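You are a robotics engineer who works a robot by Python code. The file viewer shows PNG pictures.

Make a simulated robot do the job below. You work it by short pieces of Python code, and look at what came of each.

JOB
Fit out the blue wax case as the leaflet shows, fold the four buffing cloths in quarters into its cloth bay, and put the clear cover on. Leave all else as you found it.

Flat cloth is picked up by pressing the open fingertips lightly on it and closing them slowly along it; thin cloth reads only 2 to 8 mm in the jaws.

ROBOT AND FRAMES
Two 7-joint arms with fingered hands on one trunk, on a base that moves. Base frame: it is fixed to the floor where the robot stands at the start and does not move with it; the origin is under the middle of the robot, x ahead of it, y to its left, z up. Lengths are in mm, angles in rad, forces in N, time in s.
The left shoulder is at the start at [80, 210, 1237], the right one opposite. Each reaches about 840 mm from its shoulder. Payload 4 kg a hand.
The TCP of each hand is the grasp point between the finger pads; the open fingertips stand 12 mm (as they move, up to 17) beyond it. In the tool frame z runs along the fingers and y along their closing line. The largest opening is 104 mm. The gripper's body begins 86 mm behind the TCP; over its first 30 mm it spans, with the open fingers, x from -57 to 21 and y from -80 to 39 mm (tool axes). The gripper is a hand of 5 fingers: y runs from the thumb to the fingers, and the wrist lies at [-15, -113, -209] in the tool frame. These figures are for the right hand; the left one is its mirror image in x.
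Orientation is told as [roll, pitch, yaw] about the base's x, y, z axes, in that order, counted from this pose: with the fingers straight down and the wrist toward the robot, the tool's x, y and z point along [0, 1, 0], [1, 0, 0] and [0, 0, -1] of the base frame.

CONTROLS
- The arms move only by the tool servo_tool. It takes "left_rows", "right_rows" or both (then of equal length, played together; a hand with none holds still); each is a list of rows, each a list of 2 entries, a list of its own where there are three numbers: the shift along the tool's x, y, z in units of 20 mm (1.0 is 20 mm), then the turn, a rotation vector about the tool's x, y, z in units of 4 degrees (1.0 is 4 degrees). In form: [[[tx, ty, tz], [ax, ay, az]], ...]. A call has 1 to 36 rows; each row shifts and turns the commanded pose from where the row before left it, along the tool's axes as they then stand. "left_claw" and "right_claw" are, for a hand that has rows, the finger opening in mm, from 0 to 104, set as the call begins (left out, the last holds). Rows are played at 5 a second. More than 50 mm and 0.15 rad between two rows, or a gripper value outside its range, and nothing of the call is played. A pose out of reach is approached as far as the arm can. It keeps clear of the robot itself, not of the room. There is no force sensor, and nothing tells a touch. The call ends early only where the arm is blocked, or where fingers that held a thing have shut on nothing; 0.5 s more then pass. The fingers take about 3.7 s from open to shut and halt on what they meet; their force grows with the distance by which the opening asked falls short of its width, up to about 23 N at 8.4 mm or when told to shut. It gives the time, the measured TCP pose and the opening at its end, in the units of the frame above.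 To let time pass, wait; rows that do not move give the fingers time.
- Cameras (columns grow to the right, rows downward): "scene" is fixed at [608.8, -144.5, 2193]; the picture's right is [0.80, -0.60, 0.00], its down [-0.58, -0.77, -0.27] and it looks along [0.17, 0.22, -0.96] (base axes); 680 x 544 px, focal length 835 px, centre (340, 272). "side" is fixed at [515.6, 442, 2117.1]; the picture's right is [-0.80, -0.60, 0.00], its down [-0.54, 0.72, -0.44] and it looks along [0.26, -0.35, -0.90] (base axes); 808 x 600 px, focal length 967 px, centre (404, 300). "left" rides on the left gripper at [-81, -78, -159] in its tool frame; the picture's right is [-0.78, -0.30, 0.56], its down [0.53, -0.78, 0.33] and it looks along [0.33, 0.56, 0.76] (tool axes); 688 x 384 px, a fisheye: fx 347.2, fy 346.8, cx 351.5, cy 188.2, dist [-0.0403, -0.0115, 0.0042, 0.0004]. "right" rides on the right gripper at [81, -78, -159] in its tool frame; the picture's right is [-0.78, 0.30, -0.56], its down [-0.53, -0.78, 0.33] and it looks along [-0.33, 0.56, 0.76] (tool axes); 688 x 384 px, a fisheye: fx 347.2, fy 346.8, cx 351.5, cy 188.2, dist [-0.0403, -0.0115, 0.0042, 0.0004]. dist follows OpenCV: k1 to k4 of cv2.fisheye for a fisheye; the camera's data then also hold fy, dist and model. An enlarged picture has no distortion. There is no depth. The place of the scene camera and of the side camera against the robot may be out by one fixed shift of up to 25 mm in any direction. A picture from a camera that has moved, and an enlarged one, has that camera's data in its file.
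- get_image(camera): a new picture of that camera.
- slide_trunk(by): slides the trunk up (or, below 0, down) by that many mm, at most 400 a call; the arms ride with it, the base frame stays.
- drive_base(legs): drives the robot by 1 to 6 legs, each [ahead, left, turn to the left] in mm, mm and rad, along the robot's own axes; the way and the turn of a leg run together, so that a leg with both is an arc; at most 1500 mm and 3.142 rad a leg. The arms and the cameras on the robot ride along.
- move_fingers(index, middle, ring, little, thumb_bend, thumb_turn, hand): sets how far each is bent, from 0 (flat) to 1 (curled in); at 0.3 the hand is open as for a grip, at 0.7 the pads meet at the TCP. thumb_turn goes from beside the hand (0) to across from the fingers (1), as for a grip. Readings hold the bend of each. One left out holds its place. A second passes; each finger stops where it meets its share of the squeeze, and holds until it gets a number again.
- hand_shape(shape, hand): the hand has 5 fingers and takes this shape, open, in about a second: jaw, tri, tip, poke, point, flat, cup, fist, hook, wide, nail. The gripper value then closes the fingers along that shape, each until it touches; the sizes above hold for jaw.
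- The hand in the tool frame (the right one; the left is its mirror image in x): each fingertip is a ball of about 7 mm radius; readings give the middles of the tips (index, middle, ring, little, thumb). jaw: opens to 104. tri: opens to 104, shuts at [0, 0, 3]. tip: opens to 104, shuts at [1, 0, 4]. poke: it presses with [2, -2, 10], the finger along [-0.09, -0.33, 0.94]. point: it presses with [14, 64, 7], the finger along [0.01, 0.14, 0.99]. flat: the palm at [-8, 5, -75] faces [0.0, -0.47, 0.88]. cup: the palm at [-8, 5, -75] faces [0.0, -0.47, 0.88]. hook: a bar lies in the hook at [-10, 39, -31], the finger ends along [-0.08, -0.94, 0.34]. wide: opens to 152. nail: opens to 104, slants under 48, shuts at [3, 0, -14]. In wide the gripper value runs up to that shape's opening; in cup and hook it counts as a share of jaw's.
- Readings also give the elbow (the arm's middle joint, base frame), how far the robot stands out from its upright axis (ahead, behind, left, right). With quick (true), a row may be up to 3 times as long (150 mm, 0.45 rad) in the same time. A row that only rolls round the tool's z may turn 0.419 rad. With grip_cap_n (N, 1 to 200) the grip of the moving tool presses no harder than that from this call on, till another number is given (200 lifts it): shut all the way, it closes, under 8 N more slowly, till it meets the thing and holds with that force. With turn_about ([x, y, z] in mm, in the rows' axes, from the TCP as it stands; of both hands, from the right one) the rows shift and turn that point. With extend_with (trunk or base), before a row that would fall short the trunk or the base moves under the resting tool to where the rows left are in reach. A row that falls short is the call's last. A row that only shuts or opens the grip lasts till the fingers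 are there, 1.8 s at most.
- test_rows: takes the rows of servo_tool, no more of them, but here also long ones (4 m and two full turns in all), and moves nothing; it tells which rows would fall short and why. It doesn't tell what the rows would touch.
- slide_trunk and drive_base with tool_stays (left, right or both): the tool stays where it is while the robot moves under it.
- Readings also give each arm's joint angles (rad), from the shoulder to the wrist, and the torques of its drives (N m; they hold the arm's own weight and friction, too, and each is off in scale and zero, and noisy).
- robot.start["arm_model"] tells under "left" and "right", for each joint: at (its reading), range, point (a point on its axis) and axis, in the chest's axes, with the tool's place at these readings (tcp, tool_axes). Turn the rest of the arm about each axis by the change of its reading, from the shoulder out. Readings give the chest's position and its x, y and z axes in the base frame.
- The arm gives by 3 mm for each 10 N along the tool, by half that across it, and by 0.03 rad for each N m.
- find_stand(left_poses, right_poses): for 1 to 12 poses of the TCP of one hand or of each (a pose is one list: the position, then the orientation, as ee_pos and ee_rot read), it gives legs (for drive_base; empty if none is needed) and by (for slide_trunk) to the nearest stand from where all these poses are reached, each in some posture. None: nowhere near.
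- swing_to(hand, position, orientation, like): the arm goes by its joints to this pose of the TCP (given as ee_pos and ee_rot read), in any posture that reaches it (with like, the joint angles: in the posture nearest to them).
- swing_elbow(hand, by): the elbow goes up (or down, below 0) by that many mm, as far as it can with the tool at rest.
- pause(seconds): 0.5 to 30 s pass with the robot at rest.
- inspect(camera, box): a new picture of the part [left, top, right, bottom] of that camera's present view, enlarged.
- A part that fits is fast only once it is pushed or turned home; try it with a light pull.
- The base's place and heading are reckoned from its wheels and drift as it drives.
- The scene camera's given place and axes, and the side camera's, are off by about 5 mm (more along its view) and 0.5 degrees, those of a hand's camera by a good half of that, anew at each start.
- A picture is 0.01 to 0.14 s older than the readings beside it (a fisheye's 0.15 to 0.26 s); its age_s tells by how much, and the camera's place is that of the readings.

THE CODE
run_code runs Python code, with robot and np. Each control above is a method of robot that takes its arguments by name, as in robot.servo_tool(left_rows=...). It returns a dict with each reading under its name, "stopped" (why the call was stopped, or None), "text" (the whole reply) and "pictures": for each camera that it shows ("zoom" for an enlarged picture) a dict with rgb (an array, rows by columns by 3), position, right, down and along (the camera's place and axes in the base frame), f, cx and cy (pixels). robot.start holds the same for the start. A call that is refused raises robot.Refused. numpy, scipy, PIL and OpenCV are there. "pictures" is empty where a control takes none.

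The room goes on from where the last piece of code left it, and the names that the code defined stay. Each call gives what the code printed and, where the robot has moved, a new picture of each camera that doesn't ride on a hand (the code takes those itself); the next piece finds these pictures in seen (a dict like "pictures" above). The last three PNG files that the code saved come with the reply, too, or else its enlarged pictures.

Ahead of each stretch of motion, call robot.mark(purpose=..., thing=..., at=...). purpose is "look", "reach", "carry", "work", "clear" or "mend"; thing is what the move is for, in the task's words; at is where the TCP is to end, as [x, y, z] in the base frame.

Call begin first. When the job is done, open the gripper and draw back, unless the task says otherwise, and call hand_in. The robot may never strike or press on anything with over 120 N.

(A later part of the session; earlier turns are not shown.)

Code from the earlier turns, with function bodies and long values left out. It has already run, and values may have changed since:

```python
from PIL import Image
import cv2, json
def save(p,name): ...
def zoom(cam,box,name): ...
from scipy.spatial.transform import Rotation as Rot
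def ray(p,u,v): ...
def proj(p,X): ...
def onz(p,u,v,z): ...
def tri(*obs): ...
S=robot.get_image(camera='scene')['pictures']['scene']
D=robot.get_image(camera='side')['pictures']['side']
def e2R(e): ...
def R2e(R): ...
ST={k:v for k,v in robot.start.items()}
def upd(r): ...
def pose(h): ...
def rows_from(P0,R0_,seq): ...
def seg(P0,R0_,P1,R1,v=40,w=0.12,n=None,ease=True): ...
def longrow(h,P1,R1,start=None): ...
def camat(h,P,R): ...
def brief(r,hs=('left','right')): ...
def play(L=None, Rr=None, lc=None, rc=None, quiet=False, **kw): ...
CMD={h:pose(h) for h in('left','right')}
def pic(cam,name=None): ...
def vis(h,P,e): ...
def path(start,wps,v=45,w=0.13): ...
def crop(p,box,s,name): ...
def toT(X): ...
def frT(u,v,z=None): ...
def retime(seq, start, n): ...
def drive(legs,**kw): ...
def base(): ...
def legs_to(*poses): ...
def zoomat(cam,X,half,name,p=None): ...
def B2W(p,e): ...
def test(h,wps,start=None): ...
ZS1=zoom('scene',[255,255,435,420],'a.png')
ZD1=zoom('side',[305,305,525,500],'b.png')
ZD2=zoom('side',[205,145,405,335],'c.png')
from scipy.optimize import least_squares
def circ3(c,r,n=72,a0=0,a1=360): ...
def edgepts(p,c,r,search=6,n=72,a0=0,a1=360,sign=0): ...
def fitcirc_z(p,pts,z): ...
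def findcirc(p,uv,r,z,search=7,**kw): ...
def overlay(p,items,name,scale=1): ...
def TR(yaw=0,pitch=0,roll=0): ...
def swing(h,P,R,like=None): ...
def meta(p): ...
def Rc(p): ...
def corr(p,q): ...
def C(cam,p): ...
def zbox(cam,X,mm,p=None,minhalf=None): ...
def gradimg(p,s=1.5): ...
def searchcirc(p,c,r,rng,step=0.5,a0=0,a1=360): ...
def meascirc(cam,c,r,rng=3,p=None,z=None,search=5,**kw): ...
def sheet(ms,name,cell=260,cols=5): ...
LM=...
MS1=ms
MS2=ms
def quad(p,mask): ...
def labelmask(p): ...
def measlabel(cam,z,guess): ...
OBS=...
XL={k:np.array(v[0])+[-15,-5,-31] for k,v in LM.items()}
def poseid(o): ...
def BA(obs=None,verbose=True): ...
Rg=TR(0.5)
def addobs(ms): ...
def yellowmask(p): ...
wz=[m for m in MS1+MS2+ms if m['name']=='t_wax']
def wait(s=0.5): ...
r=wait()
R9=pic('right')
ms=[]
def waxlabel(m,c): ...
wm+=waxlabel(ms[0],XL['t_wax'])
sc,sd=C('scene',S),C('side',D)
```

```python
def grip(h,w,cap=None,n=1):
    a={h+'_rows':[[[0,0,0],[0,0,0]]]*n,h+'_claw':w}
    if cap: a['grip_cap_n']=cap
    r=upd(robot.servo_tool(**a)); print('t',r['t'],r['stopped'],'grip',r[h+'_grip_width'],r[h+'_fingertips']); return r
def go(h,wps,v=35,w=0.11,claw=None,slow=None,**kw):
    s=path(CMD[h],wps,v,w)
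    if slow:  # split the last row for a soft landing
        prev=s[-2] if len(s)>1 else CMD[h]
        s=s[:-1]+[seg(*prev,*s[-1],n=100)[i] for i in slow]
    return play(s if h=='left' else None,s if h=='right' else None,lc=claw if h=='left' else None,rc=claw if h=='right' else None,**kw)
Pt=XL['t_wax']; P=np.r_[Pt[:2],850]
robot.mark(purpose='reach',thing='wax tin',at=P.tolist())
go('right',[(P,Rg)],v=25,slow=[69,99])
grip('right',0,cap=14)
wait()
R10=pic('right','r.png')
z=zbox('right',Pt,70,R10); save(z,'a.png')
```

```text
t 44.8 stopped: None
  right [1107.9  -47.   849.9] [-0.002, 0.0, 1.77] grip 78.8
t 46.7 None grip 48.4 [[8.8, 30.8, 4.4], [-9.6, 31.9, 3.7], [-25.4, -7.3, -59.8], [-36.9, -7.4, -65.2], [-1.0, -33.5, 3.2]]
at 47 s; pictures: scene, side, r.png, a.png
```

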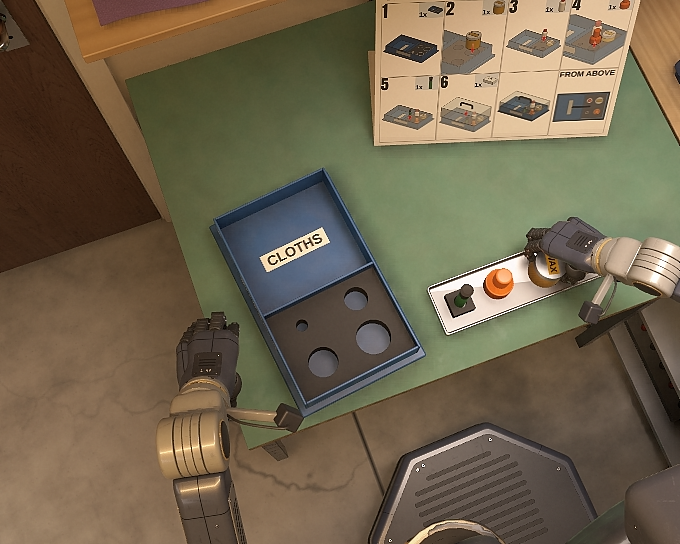

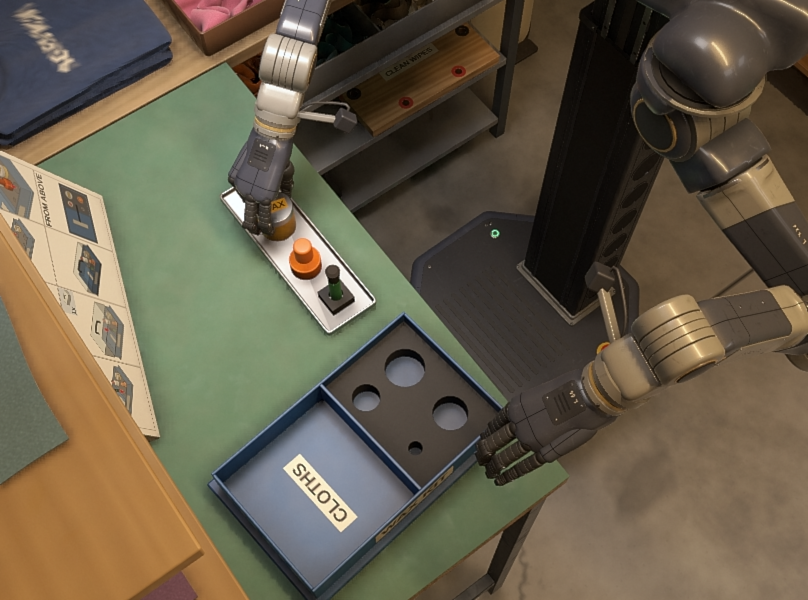

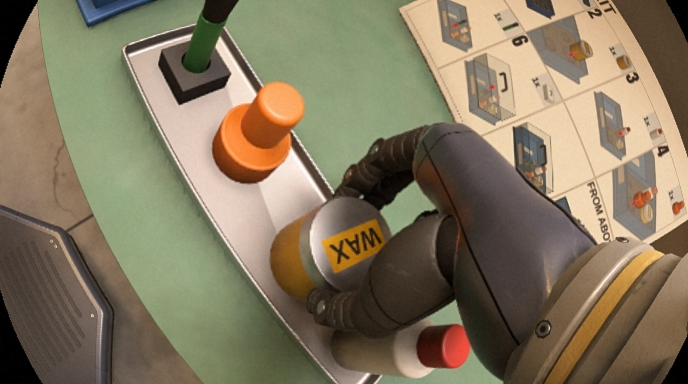

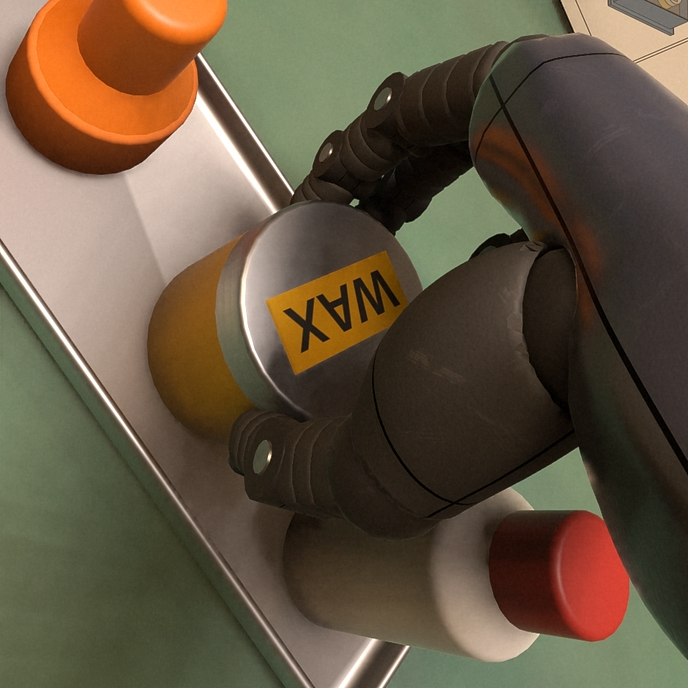

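```python
mc=[m for m in MS1 if m['name']=='t_cap'][0]
Xc,e=tri((C('side',mc['z']),*mc['uv']),(C('right',z),586,576)); print(Xc,e)
m=meascirc('right',Xc,11,3,R10); m['name']='t_cap'; Xc,e=tri((C('side',mc['z']),*mc['uv']),(C('right',m['z']),*m['uv'])); print(Xc,e,m['r']); XL['t_cap']=Xc
m2=meascirc('right',XL['t_orange'],11.7,3,R10); print(m2['c']-XL['t_orange'],m2['r'])
sheet([m,m2],'a.png',cols=2,cell=400)
ZT0=z
def spline(start,wps,v=40,w=0.12,rad=30):
    # polyline with rounded corners, even speed
    pts=[start[0]]+[np.array(p,float) for p,_ in wps]; Rs=[start[1]]+[R for _,R in wps]
    dense=[];
    for i in range(len(pts)-1):
        n=max(2,int(np.linalg.norm(pts[i+1]-pts[i])/2),int(np.linalg.norm(Rot.from_matrix(Rs[i].T@Rs[i+1]).as_rotvec())/0.006))
        dense+=seg(pts[i],Rs[i],pts[i+1],Rs[i+1],n=n)
    Pd=np.array([start[0]]+[p for p,_ in dense]); Rd=[start[1]]+[R for _,R in dense]
    k=int(rad/2)
    Ps=Pd.copy()
    for i in range(len(Pd)):
        kk=min(k,i,len(Pd)-1-i); Ps[i]=Pd[i-kk:i+kk+1].mean(0)
    cost=np.array([max(np.linalg.norm(Ps[i+1]-Ps[i])/v,np.linalg.norm(Rot.from_matrix(Rd[i].T@Rd[i+1]).as_rotvec())/w) for i in range(len(Ps)-1)])
    cum=np.r_[0,np.cumsum(cost)]; T=cum[-1]
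    # ease in and out: half speed on the first and last row
    n=max(1,int(np.ceil(T+1))); ts=np.r_[0.5,np.ones(max(n-2,0)),0.5] if n>1 else np.ones(1); ts=np.cumsum(ts); ts=ts/ts[-1]*T
    idx=[min(len(Ps)-1,int(np.searchsorted(cum,t-1e-9))) for t in ts]; idx[-1]=len(Ps)-1
    return [(Ps[i],Rd[i]) for i in idx]
def mv(h,wps,v=40,w=0.12,claw=None,rad=30,**kw):
    s=spline(CMD[h],wps,v,w,rad)
    return play(s if h=='left' else None,s if h=='right' else None,lc=claw if h=='left' else None,rc=claw if h=='right' else None,**kw)
Rp=TR(0.85); Hw=XL['h_wax']
robot.mark(purpose='carry',thing='wax tin',at=[Hw[0],Hw[1],858])
mv('right',[(np.r_[Pt[:2],975],Rg),(np.r_[Hw[:2],965],Rp),(np.r_[Hw[:2],900],Rp)],v=35)
wait(); print(ST['right_grip_width'])
c=np.r_[Hw[:2],870]
ZZ={cam:zbox(cam,c,65) for cam in('right','left','scene','side')}
def tile(ps,name,h=560,cols=2):
    ims=[cv2.resize(p['rgb'] if isinstance(p,dict) else p,(int(h*(p['rgb'] if isinstance(p,dict) else p).shape[1]/(p['rgb'] if isinstance(p,dict) else p).shape[0]),h),interpolation=cv2.INTER_AREA) for p in ps]
    rows=[np.hstack(ims[i:i+cols]) for i in range(0,len(ims),cols)]; W=max(r.shape[1] for r in rows)
    Image.fromarray(np.vstack([np.pad(r,((0,0),(0,W-r.shape[1]),(0,0))) for r in rows])).save(name)
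tile(list(ZZ.values()),'b.png')
```

```text
[1170.7   -75.51  896.64] [0.57 0.57]
[1170.43  -75.2   898.19] [0. 0.] 10.97674006350787
[-0.   -1.08  0.  ] 11.884711437177222
t 50.9 stopped: None
  right [799.8  35.2 899.1] [-0.003, -0.002, 2.121] grip 48.2
48.2
at 51 s; pictures: scene, side, a.png, b.png
```

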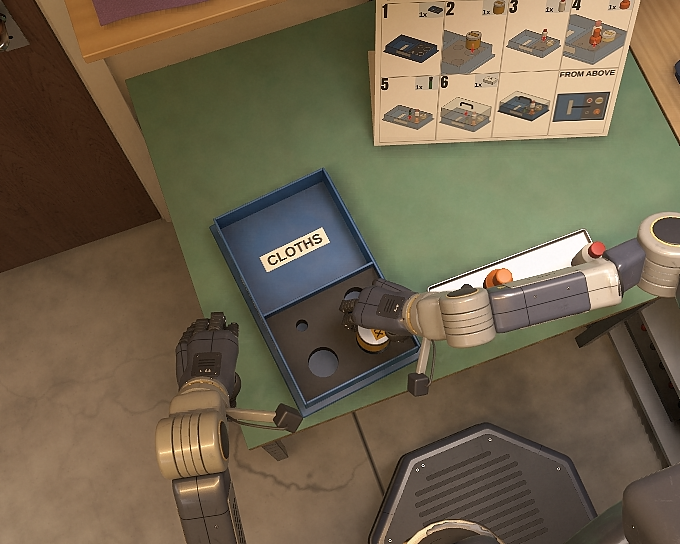

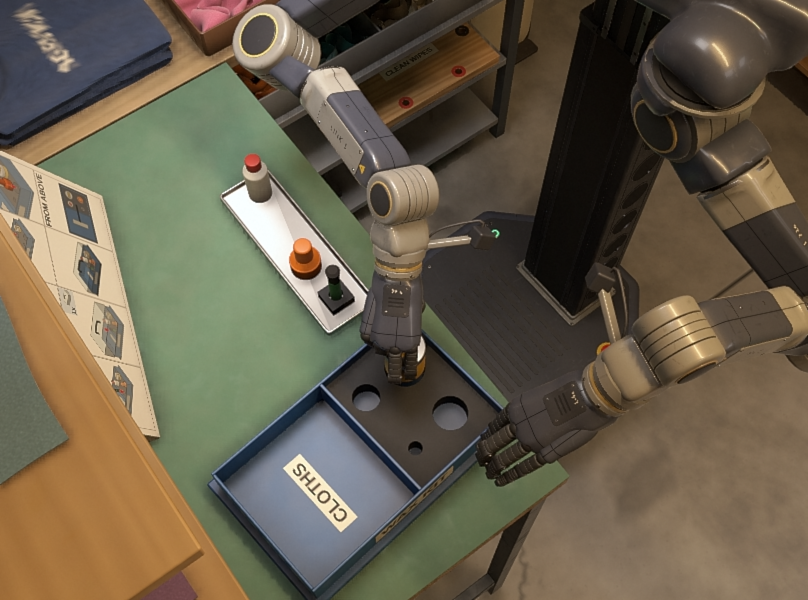

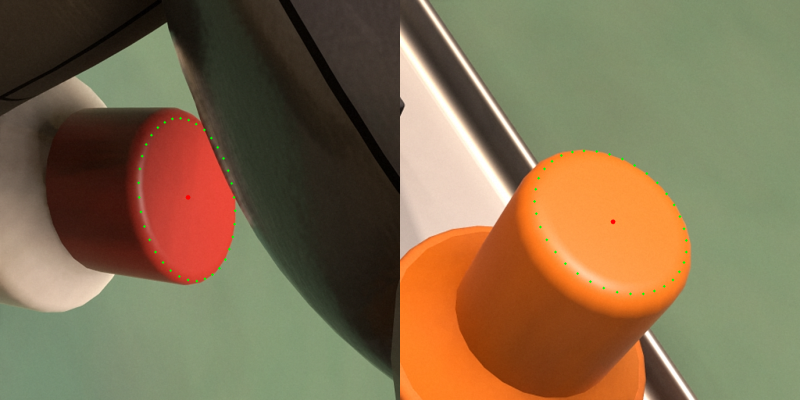

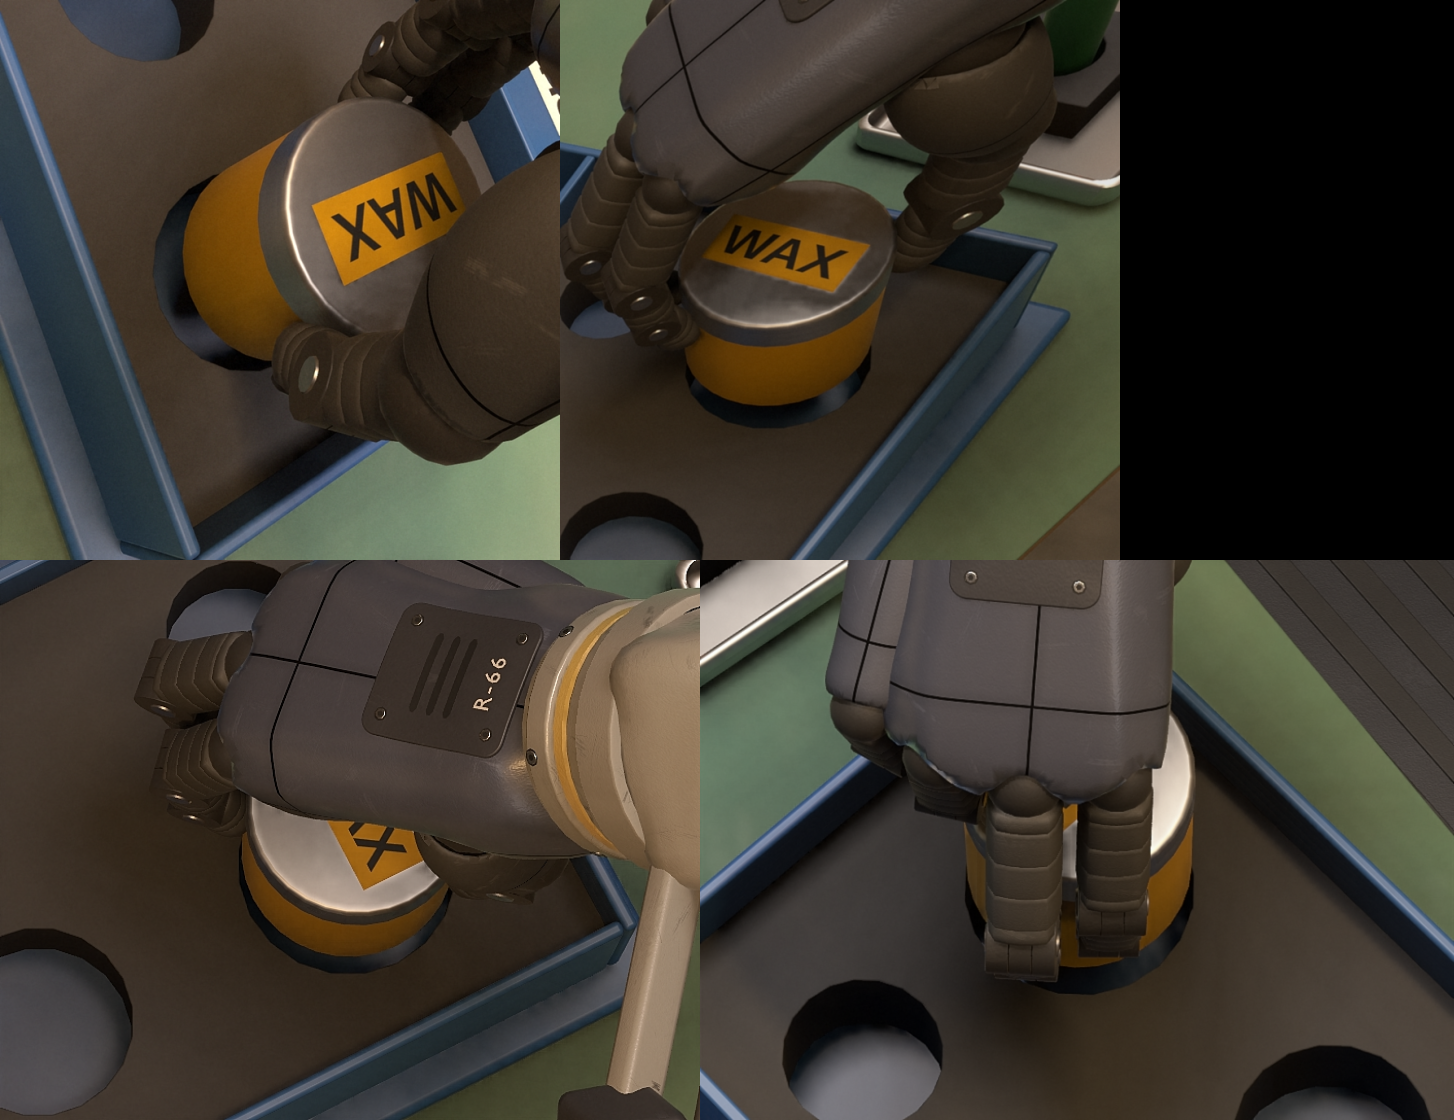

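```python
def arcpts(zc,c,r,half=70,search=8,n=60,chan=None):
    d=np.array(zc['position'])-c; a=np.degrees(np.arctan2(d[1],d[0]))
    return edgepts(zc,c,r,search,n,a-half,a+half)
def raddist(zc,pts,c,r):
    o=np.array(zc['position']); D_=(pts[:,0:1]-zc['cx'])/zc['f']*zc['right']+(pts[:,1:2]-zc['cy'])/zc['f']*zc['down']+zc['along']
    X=o+D_*((c[2]-o[2])/D_[:,2:3]); return np.hypot(X[:,0]-c[0],X[:,1]-c[1])-r
def fitbottom(ZZ,hole,rh,c0,r0,half=75,name='a.png',s0=10):
    zcs={}
    for cam,z in ZZ.items():
        zc=C(cam,z); c=np.array(hole,float)
        for s in(8,4):
            pts=arcpts(zc,c,rh,half,s); f=lambda q: np.r_[raddist(zc,pts,np.r_[q,hole[2]],rh),(q-hole[:2])*0.05]
            c[:2]=least_squares(f,c[:2],loss='cauchy',f_scale=0.2).x
        zc=dict(zc); zc['position']=zc['position']-(c-hole); zcs[cam]=zc; print(' ',cam,'hole seen off by',(c-hole)[:2])
    x=np.r_[c0,r0]
    for s in(s0,6,3):
        P_={cam:arcpts(zc,x[:3],x[3],half,s) for cam,zc in zcs.items()}
        f=lambda q: np.r_[np.concatenate([raddist(zcs[c],P_[c],q[:3],q[3]) for c in zcs]),(q[3]-r0)*0.5]
        s_=least_squares(f,x,loss='cauchy',f_scale=0.2); x=s_.x
    print('bottom',x[:3],'r',x[3].round(2),'offset from hole',x[:3]-hole,'med res',np.median(abs(s_.fun)).round(2))
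    ims=[]
    for cam,zc in zcs.items():
        im=zc['rgb'].copy()
        for q in proj(zc,circ3(hole,rh,60)): cv2.circle(im,(int(q[0]),int(q[1])),1,(0,255,0),-1)
        for q in proj(zc,circ3(x[:3],x[3],60)): cv2.circle(im,(int(q[0]),int(q[1])),1,(255,0,255),-1)
        ims.append(im)
    tile(ims,name); return x,zcs
x,zcs=fitbottom(ZZ,XL['h_wax'],28.3,np.r_[Hw[:2],849],26)
```

```text
right hole seen off by [-0.34 -0.35]
  left hole seen off by [-0.94 -0.25]
  scene hole seen off by [-0.6  -0.43]
  side hole seen off by [-0.64  0.33]
bottom [800.45  35.08 857.97] r 27.8 offset from hole [-0.04  0.73 18.98] med res 0.08
at 51 s; pictures: a.png
```

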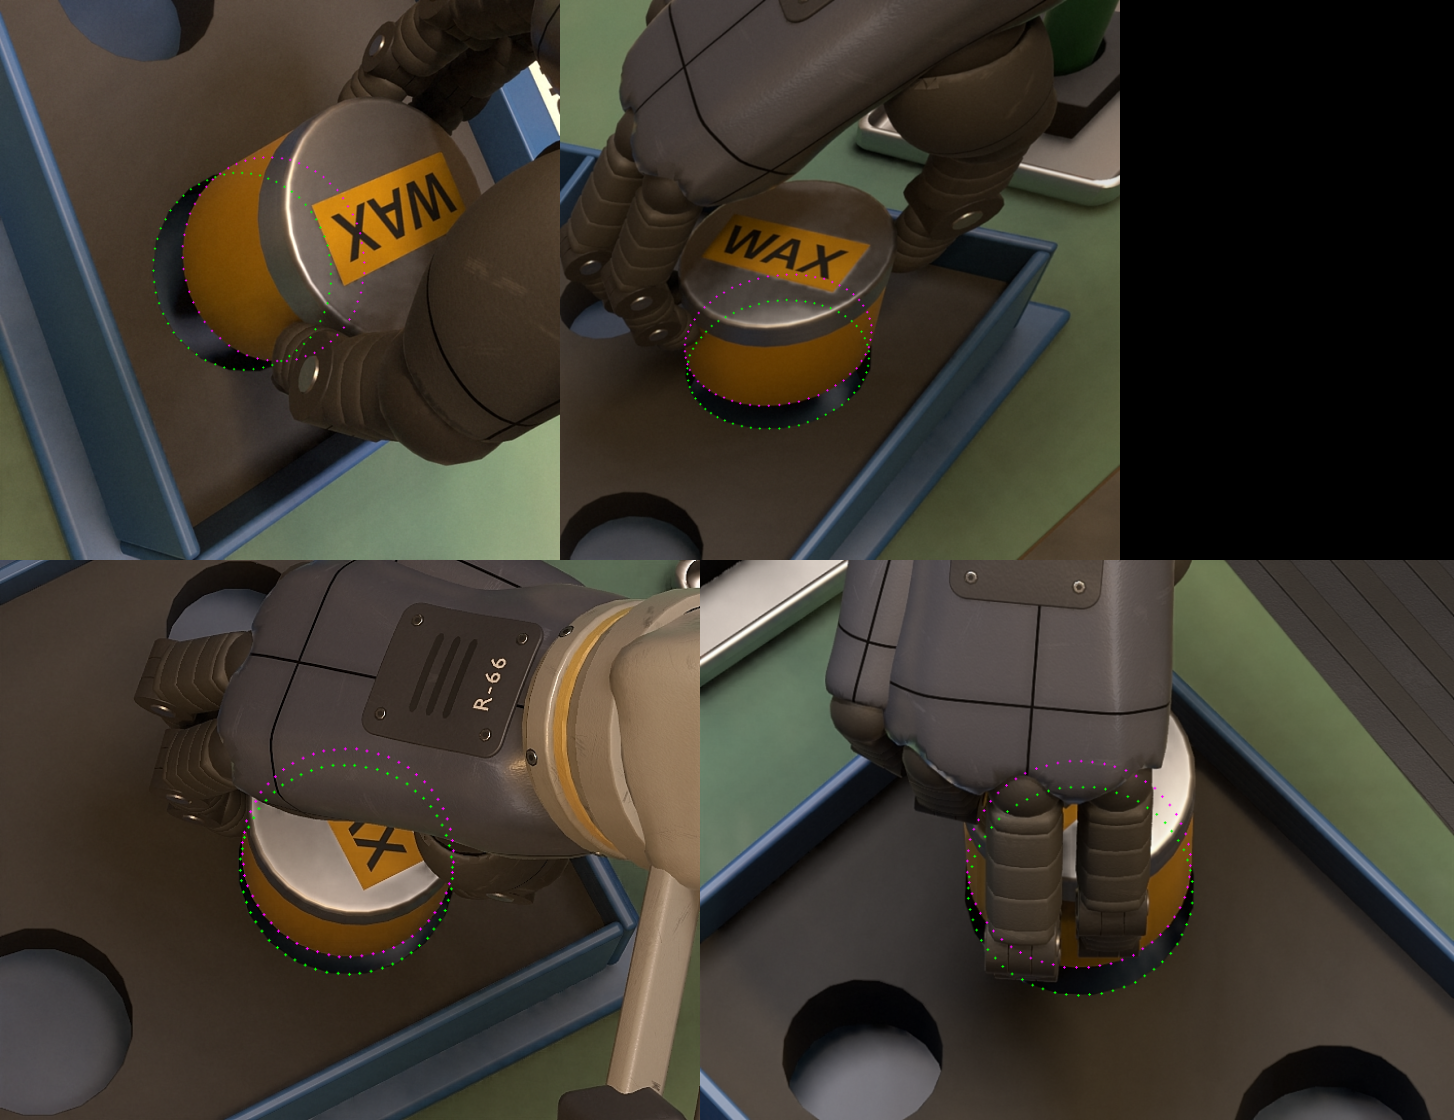

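```python
P=CMD['right'][0]+[0,-0.6,-14]
go('right',[(P,Rp)],v=7); wait(); print(pose('right')[0])
ZZ={cam:zbox(cam,np.r_[Hw[:2],850],50) for cam in('right','left','scene','side')}
tile(list(ZZ.values()),'b.png')
# track the lid's label for the hand-to-tin relation
Pm=pose('right')[0]; print('TCP shift',Pm-np.array([799.8,35.2,899.1]))
```

```text
t 52.4 stopped: None
  right [799.9  33.7 885.6] [-0.003, -0.002, 2.121] grip 47.9
[799.7  33.6 885.6]
TCP shift [ -0.1  -1.6 -13.5]
at 53 s; pictures: scene, side, b.png
```

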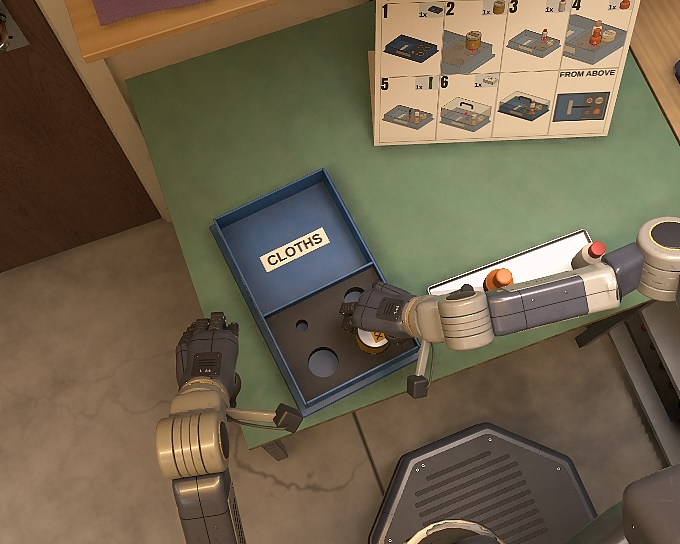

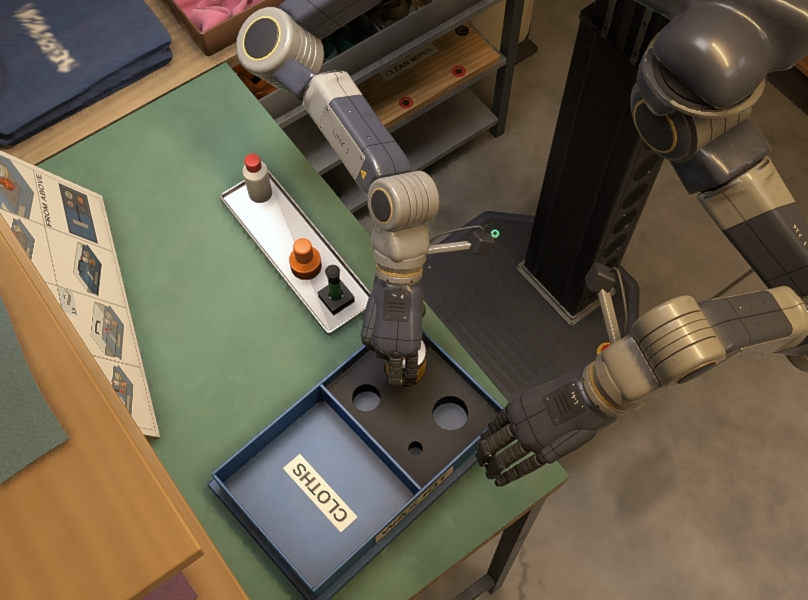

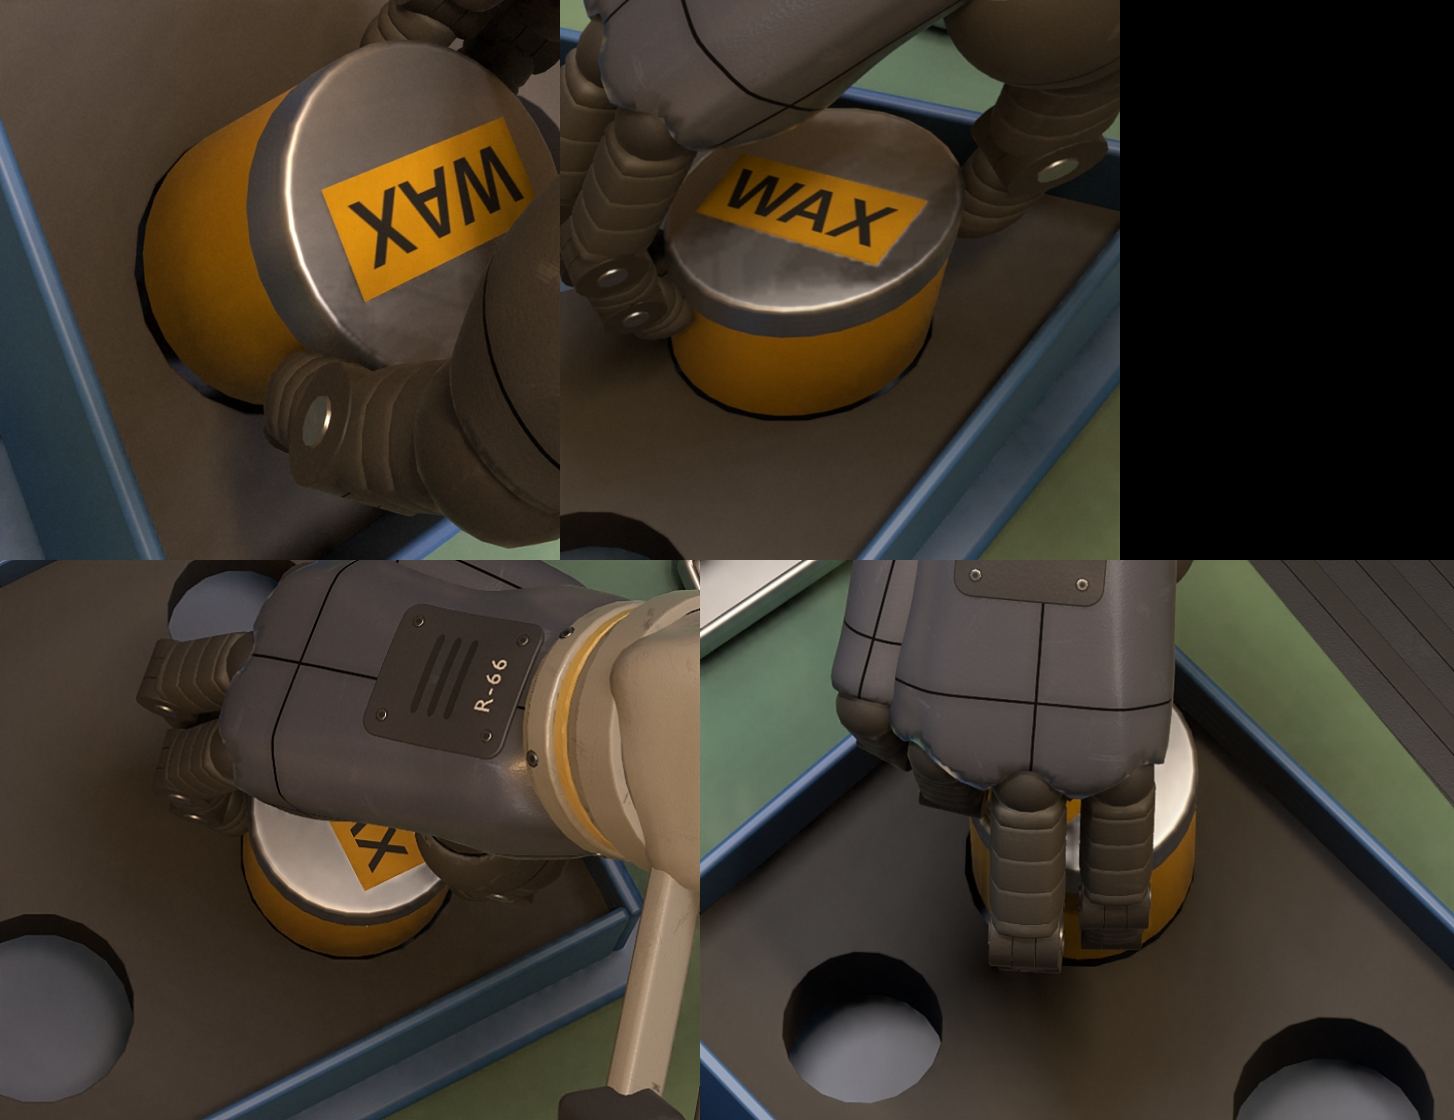

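```python
T0=np.array(ST['right_joint torques'])
P=CMD['right'][0]+[0.1,0.5,-8]; P2=P.copy(); P2[2]=856
r=go('right',[(P,Rp),(P2,Rp)],v=6); print(np.array(r['right_joint torques'])-T0, r['right_fingertips'])
wait()
ZZ={cam:zbox(cam,np.r_[Hw[:2],850],50) for cam in('right','left')}
tile(list(ZZ.values()),'b.png')
m=meascirc('left',np.r_[Hw[:2],868],27,3,z=ZZ['left']); print(m['c'],m['r'])
```

```text
t 54.5 stopped: None
  right [800.3  34.8 855.6] [-0.003, -0.002, 2.121] grip 47.5
[-0.8  -0.91 -0.2  -0.19  0.01  0.06  0.06] [[8.8, 30.8, 4.4], [-8.9, 30.8, 4.3], [-24.7, -4.6, -66.0], [-36.6, -4.8, -69.2], [0.1, -33.5, 2.7]]
[800.32  34.58 868.  ] 27.21725269417884
at 55 s; pictures: scene, side, b.png
```

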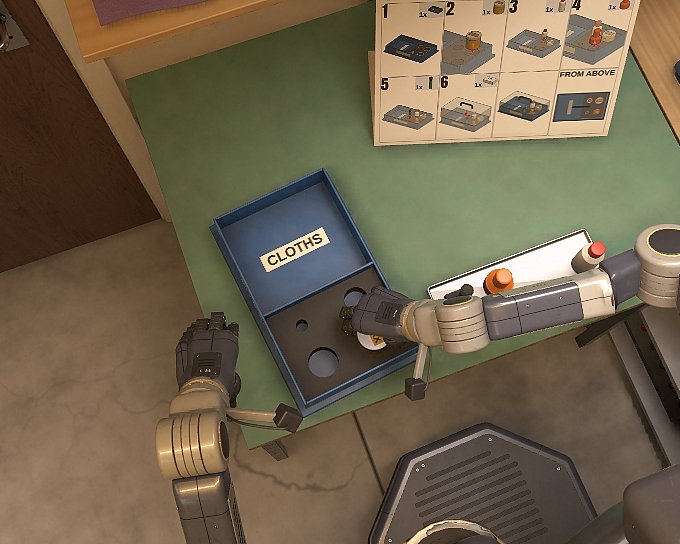

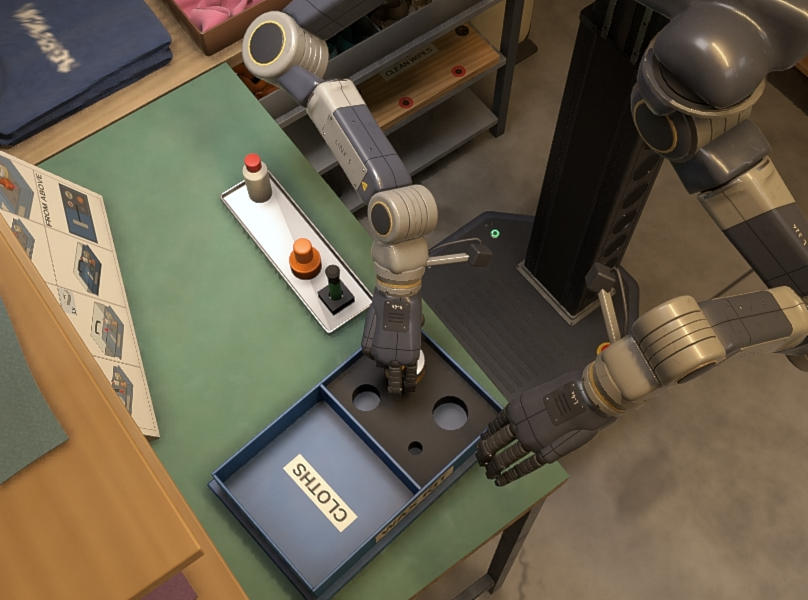

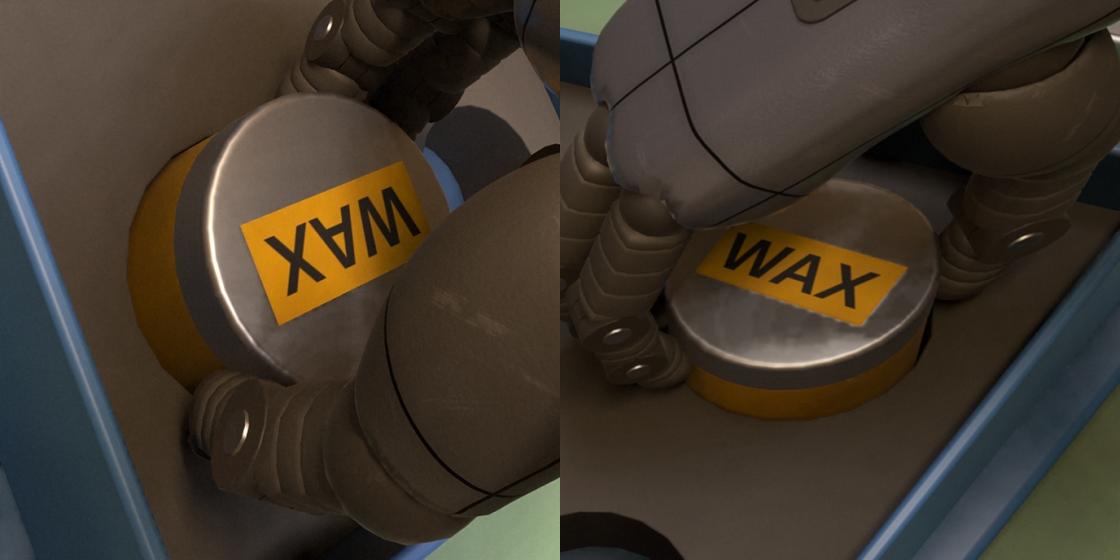

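```python
robot.mark(purpose='work',thing='wax tin',at=[800,34,851])
T0=np.array(ST['right_joint torques'])
P=CMD['right'][0]+[0,0,-5]
r=go('right',[(P,Rp)],v=2.5); print(np.array(r['right_joint torques'])-T0, r['right_fingertips'])
wait(); print(pose('right')[0])
z=zbox('left',np.r_[Hw[:2],850],50); 
m=meascirc('left',np.r_[Hw[:2],866],27,4,z=z); print(m['c'],m['r'])
o,d=ray(C('left',z),*m['uv']); t=((Hw[:2]-o[:2])@d[:2])/(d[:2]@d[:2]); print('lid centre if on the hole axis',o+t*d)
```

```text
t 55.7 stopped: None
  right [799.4  34.3 853.6] [-0.002, -0.005, 2.121] grip 47.9
[-0.21 -2.33 -2.02 -2.5   0.13 -0.39 -0.11] [[8.8, 30.8, 4.4], [-8.4, 31.8, 4.8], [-24.7, -4.6, -66.0], [-36.6, -4.8, -69.2], [-0.1, -33.5, 2.5]]
[799.3  34.4 853.6]
[799.91  34.75 866.  ] 27.29568638090045
lid centre if on the hole axis [800.32  34.88 865.26]
at 56 s; pictures: scene, side, 225_zoom.png
```

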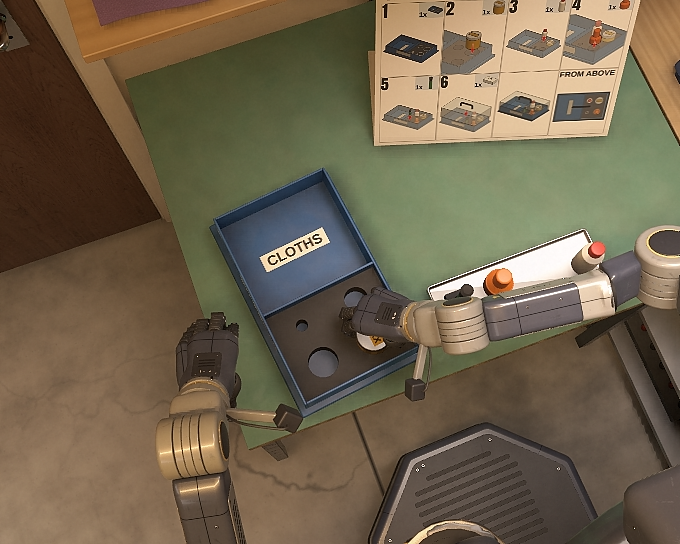

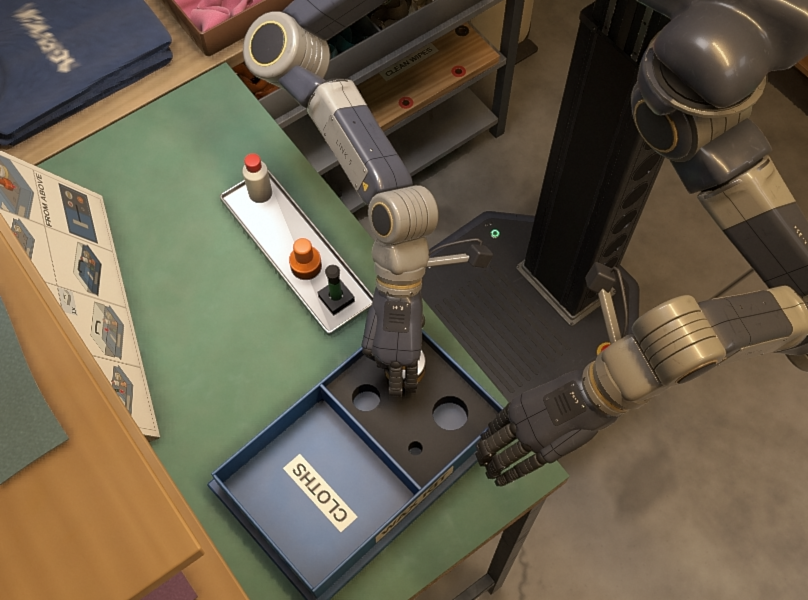

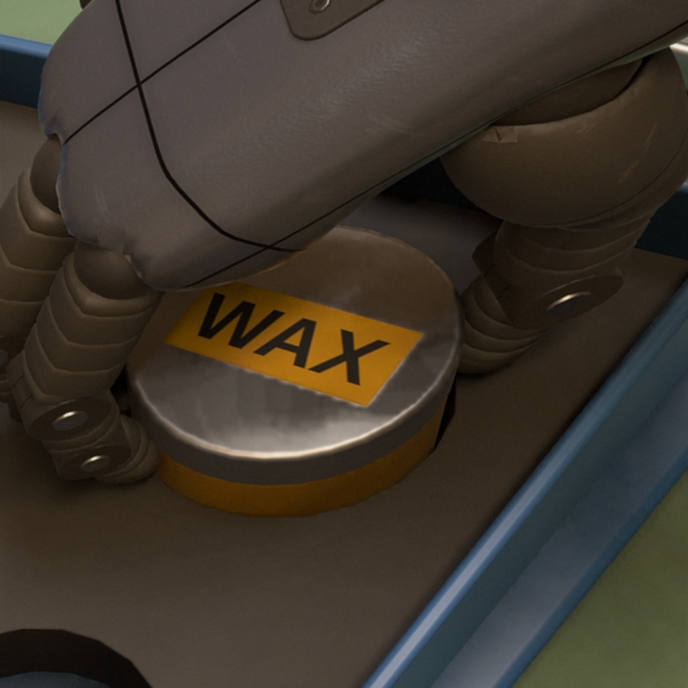

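```python
def axisz(zc,uv,c,r=0):
    # height on the vertical line through c (moved r toward the camera) that the pixel sees
    o,d=ray(zc,*uv); h=(o[:2]-c[:2]); h/=np.linalg.norm(h); q=c[:2]+r*h
    t=((q-o[:2])@d[:2])/(d[:2]@d[:2]); return (o+t*d)[2]
zt=C('right',ZT0)
Xb=XL['t_cap']; Xo=XL['t_orange']
items=[(circ3([Xb[0],Xb[1],807],18.5),(0,255,0)),(circ3([Xb[0],Xb[1],872],18.5),(255,0,255)),(circ3([Xb[0],Xb[1],880],12),(0,255,255)),(circ3([Xb[0],Xb[1],897],12),(0,0,255)),
 (circ3([Xo[0],Xo[1],807],23.3),(0,255,0)),(circ3([Xo[0],Xo[1],835],23.3),(255,0,255)),(circ3([Xo[0],Xo[1],837],13),(0,255,255))]
overlay(zt,items,'a.png',1.5)
Xr=XL['t_brush']
items+=[(circ3([Xr[0],Xr[1],z_],r_),col) for z_,r_,col in[(895,10.6,(0,255,0)),(873,8.5,(255,0,255)),(827,8.5,(0,255,255))]]
overlay(C('side',ZD2),items,'b.png',1.5)
```

```text
at 56 s; pictures: a.png, b.png
```

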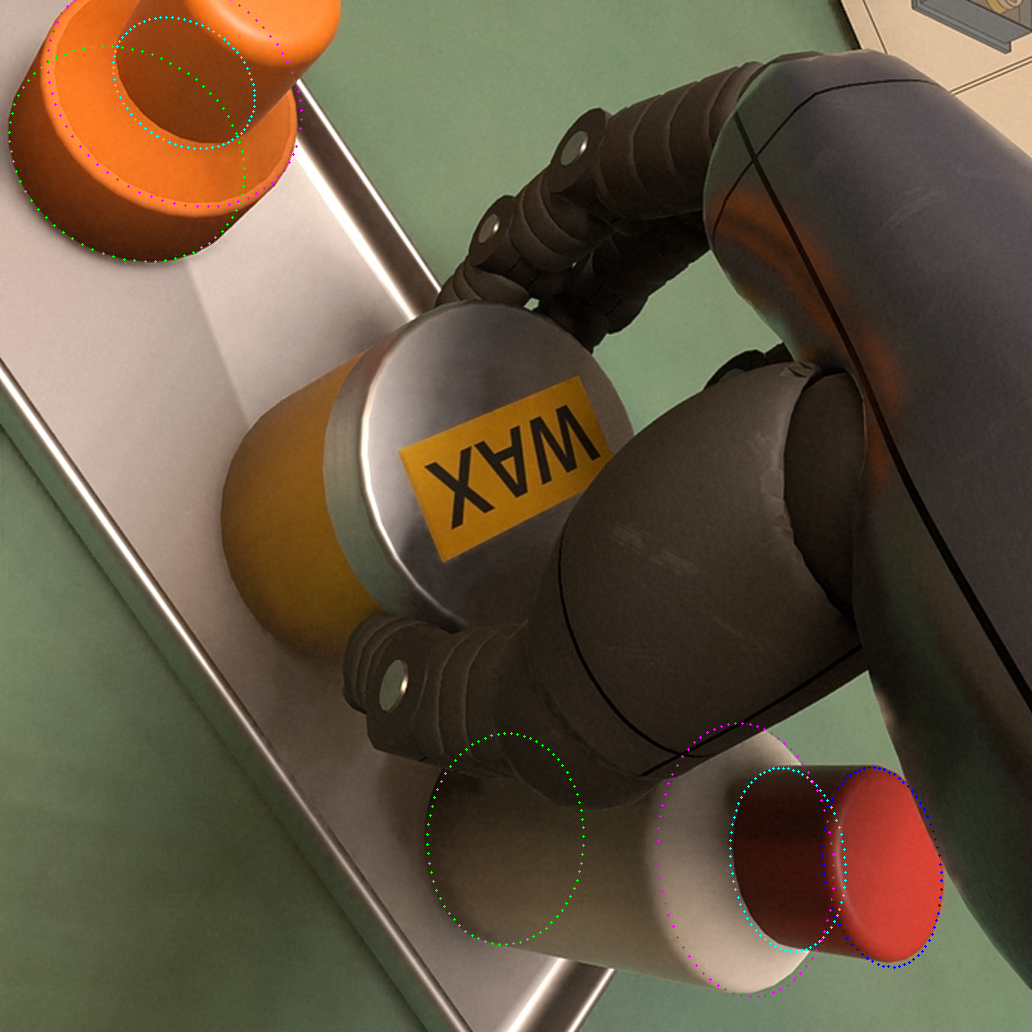

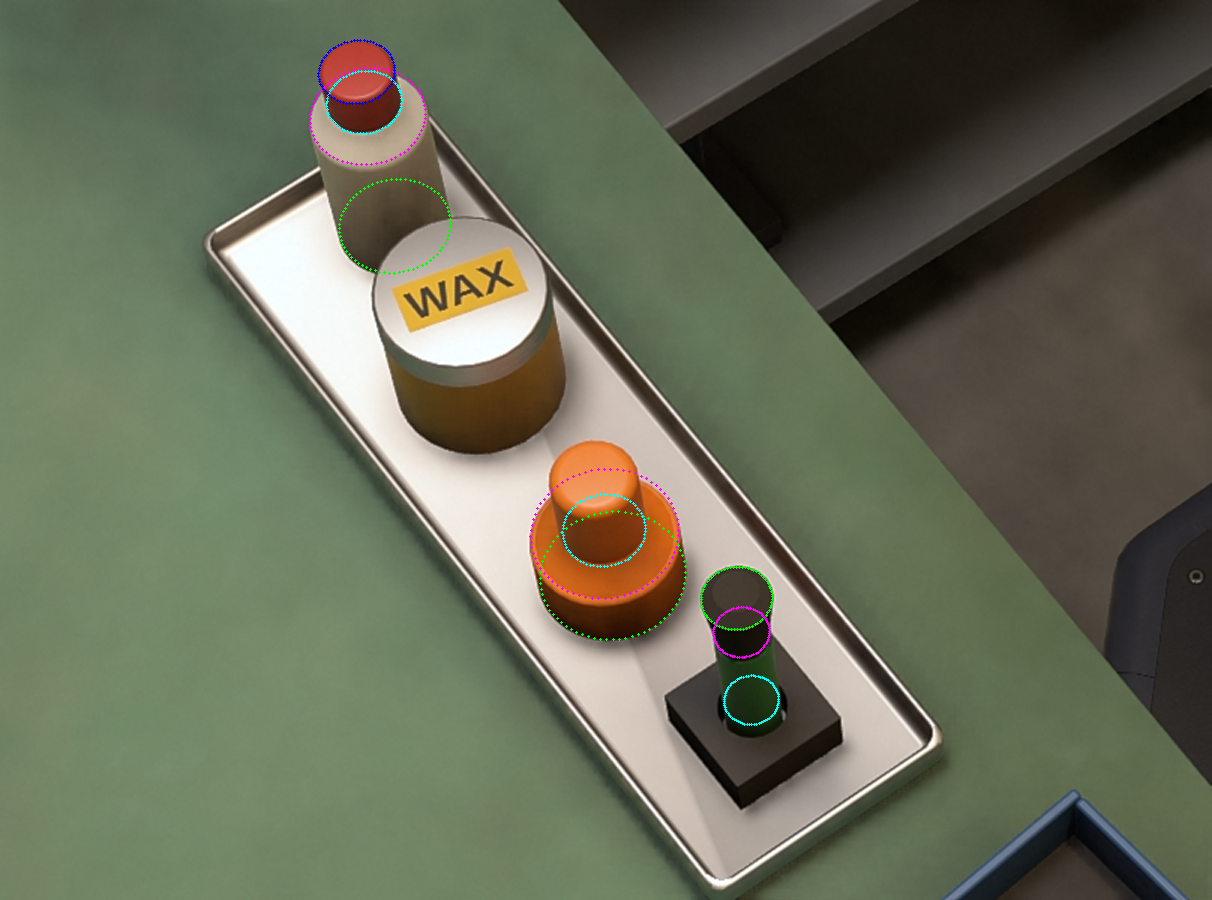

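```python
robot.mark(purpose='clear',thing='wax tin',at=[800,34,930])
CMD['right']=(CMD['right'][0],CMD['right'][1])
r=play(None,[(CMD['right'][0]+[0,0,2.5],Rp)]*3,rc=66)
Rb=TR(0.7); Pb=np.r_[1170.6,-75.3,865]
robot.mark(purpose='reach',thing='polish bottle',at=Pb.tolist())
mv('right',[(np.r_[Hw[:2],945],Rp),(np.r_[Pb[:2],945],Rb),(Pb,Rb)],v=40,claw=66)
grip('right',0,cap=14); wait()
z=zbox('right',Pb,70); save(z,'a.png')
```

```text
t 57.3 stopped: None
  right [800.5  34.2 852.7] [-0.004, -0.002, 2.121] grip 65.5
t 60.7 stopped: None
  right [1170.8  -75.5  864.2] [0.003, -0.002, 1.976] grip 66.6
t 63.0 None grip 29.0 [[8.9, 19.8, 3.8], [-9.0, 19.1, 4.0], [-25.2, -7.3, -60.9], [-35.7, -6.6, -67.5], [-0.4, -26.4, 3.3]]
at 64 s; pictures: scene, side, a.png
```

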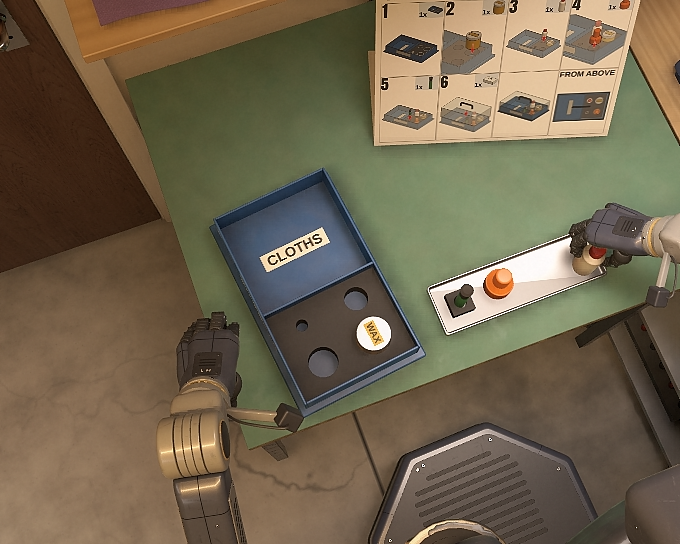

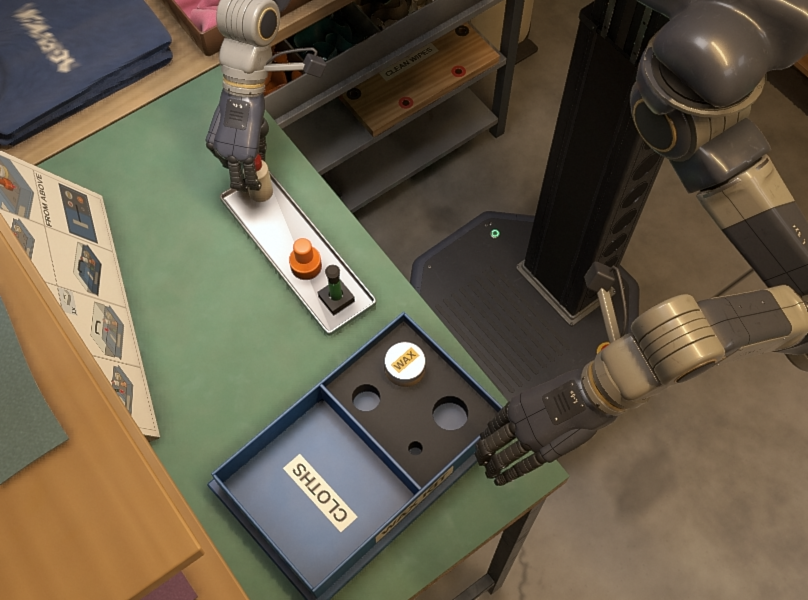

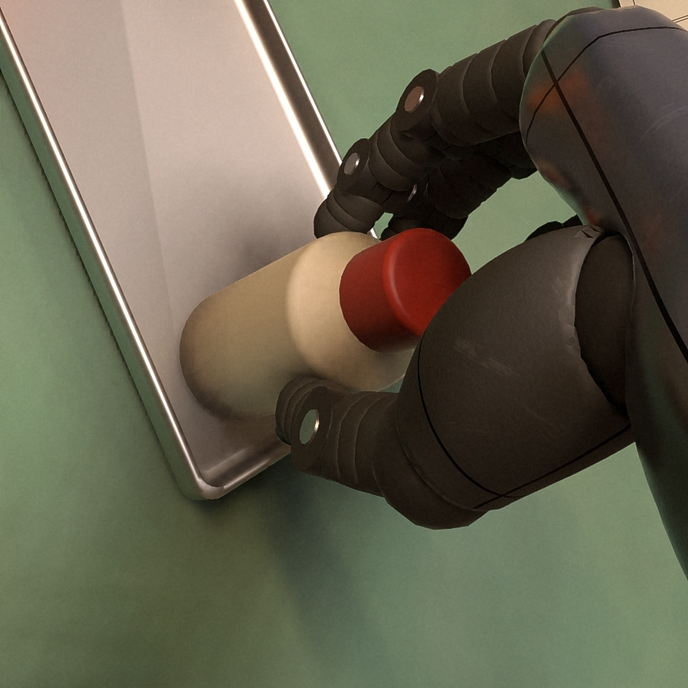

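```python
Hb=XL['h_bottle']; Rb2=TR(0.9)
robot.mark(purpose='carry',thing='polish bottle',at=[Hb[0],Hb[1],868])
mv('right',[(np.r_[Pb[:2],980],Rb),(np.r_[Hb[:2]+[-1,2],975],Rb2),(np.r_[Hb[:2]+[-1,2],907],Rb2)],v=38)
wait(); print(pose('right')[0],ST['right_grip_width'])
ZZ={cam:zbox(cam,np.r_[Hb[:2],880],62) for cam in('right','left','scene','side')}
x,zcs=fitbottom(ZZ,Hb,19.45,np.r_[Hb[:2],850],18.3)
```

```text
t 67.2 stopped: None
  right [814.6 105.  906.2] [0.0, 0.002, 2.169] grip 29.0
[814.6 104.9 906.2] 29.0
  right hole seen off by [ 0.25 -0.64]
  left hole seen off by [-0.6  -0.51]
  scene hole seen off by [-0.05  1.29]
  side hole seen off by [-0.46  0.35]
bottom [814.08 101.81 849.97] r 18.75 offset from hole [-2.24 -0.83 10.98] med res 0.1
at 68 s; pictures: scene, side, a.png
```

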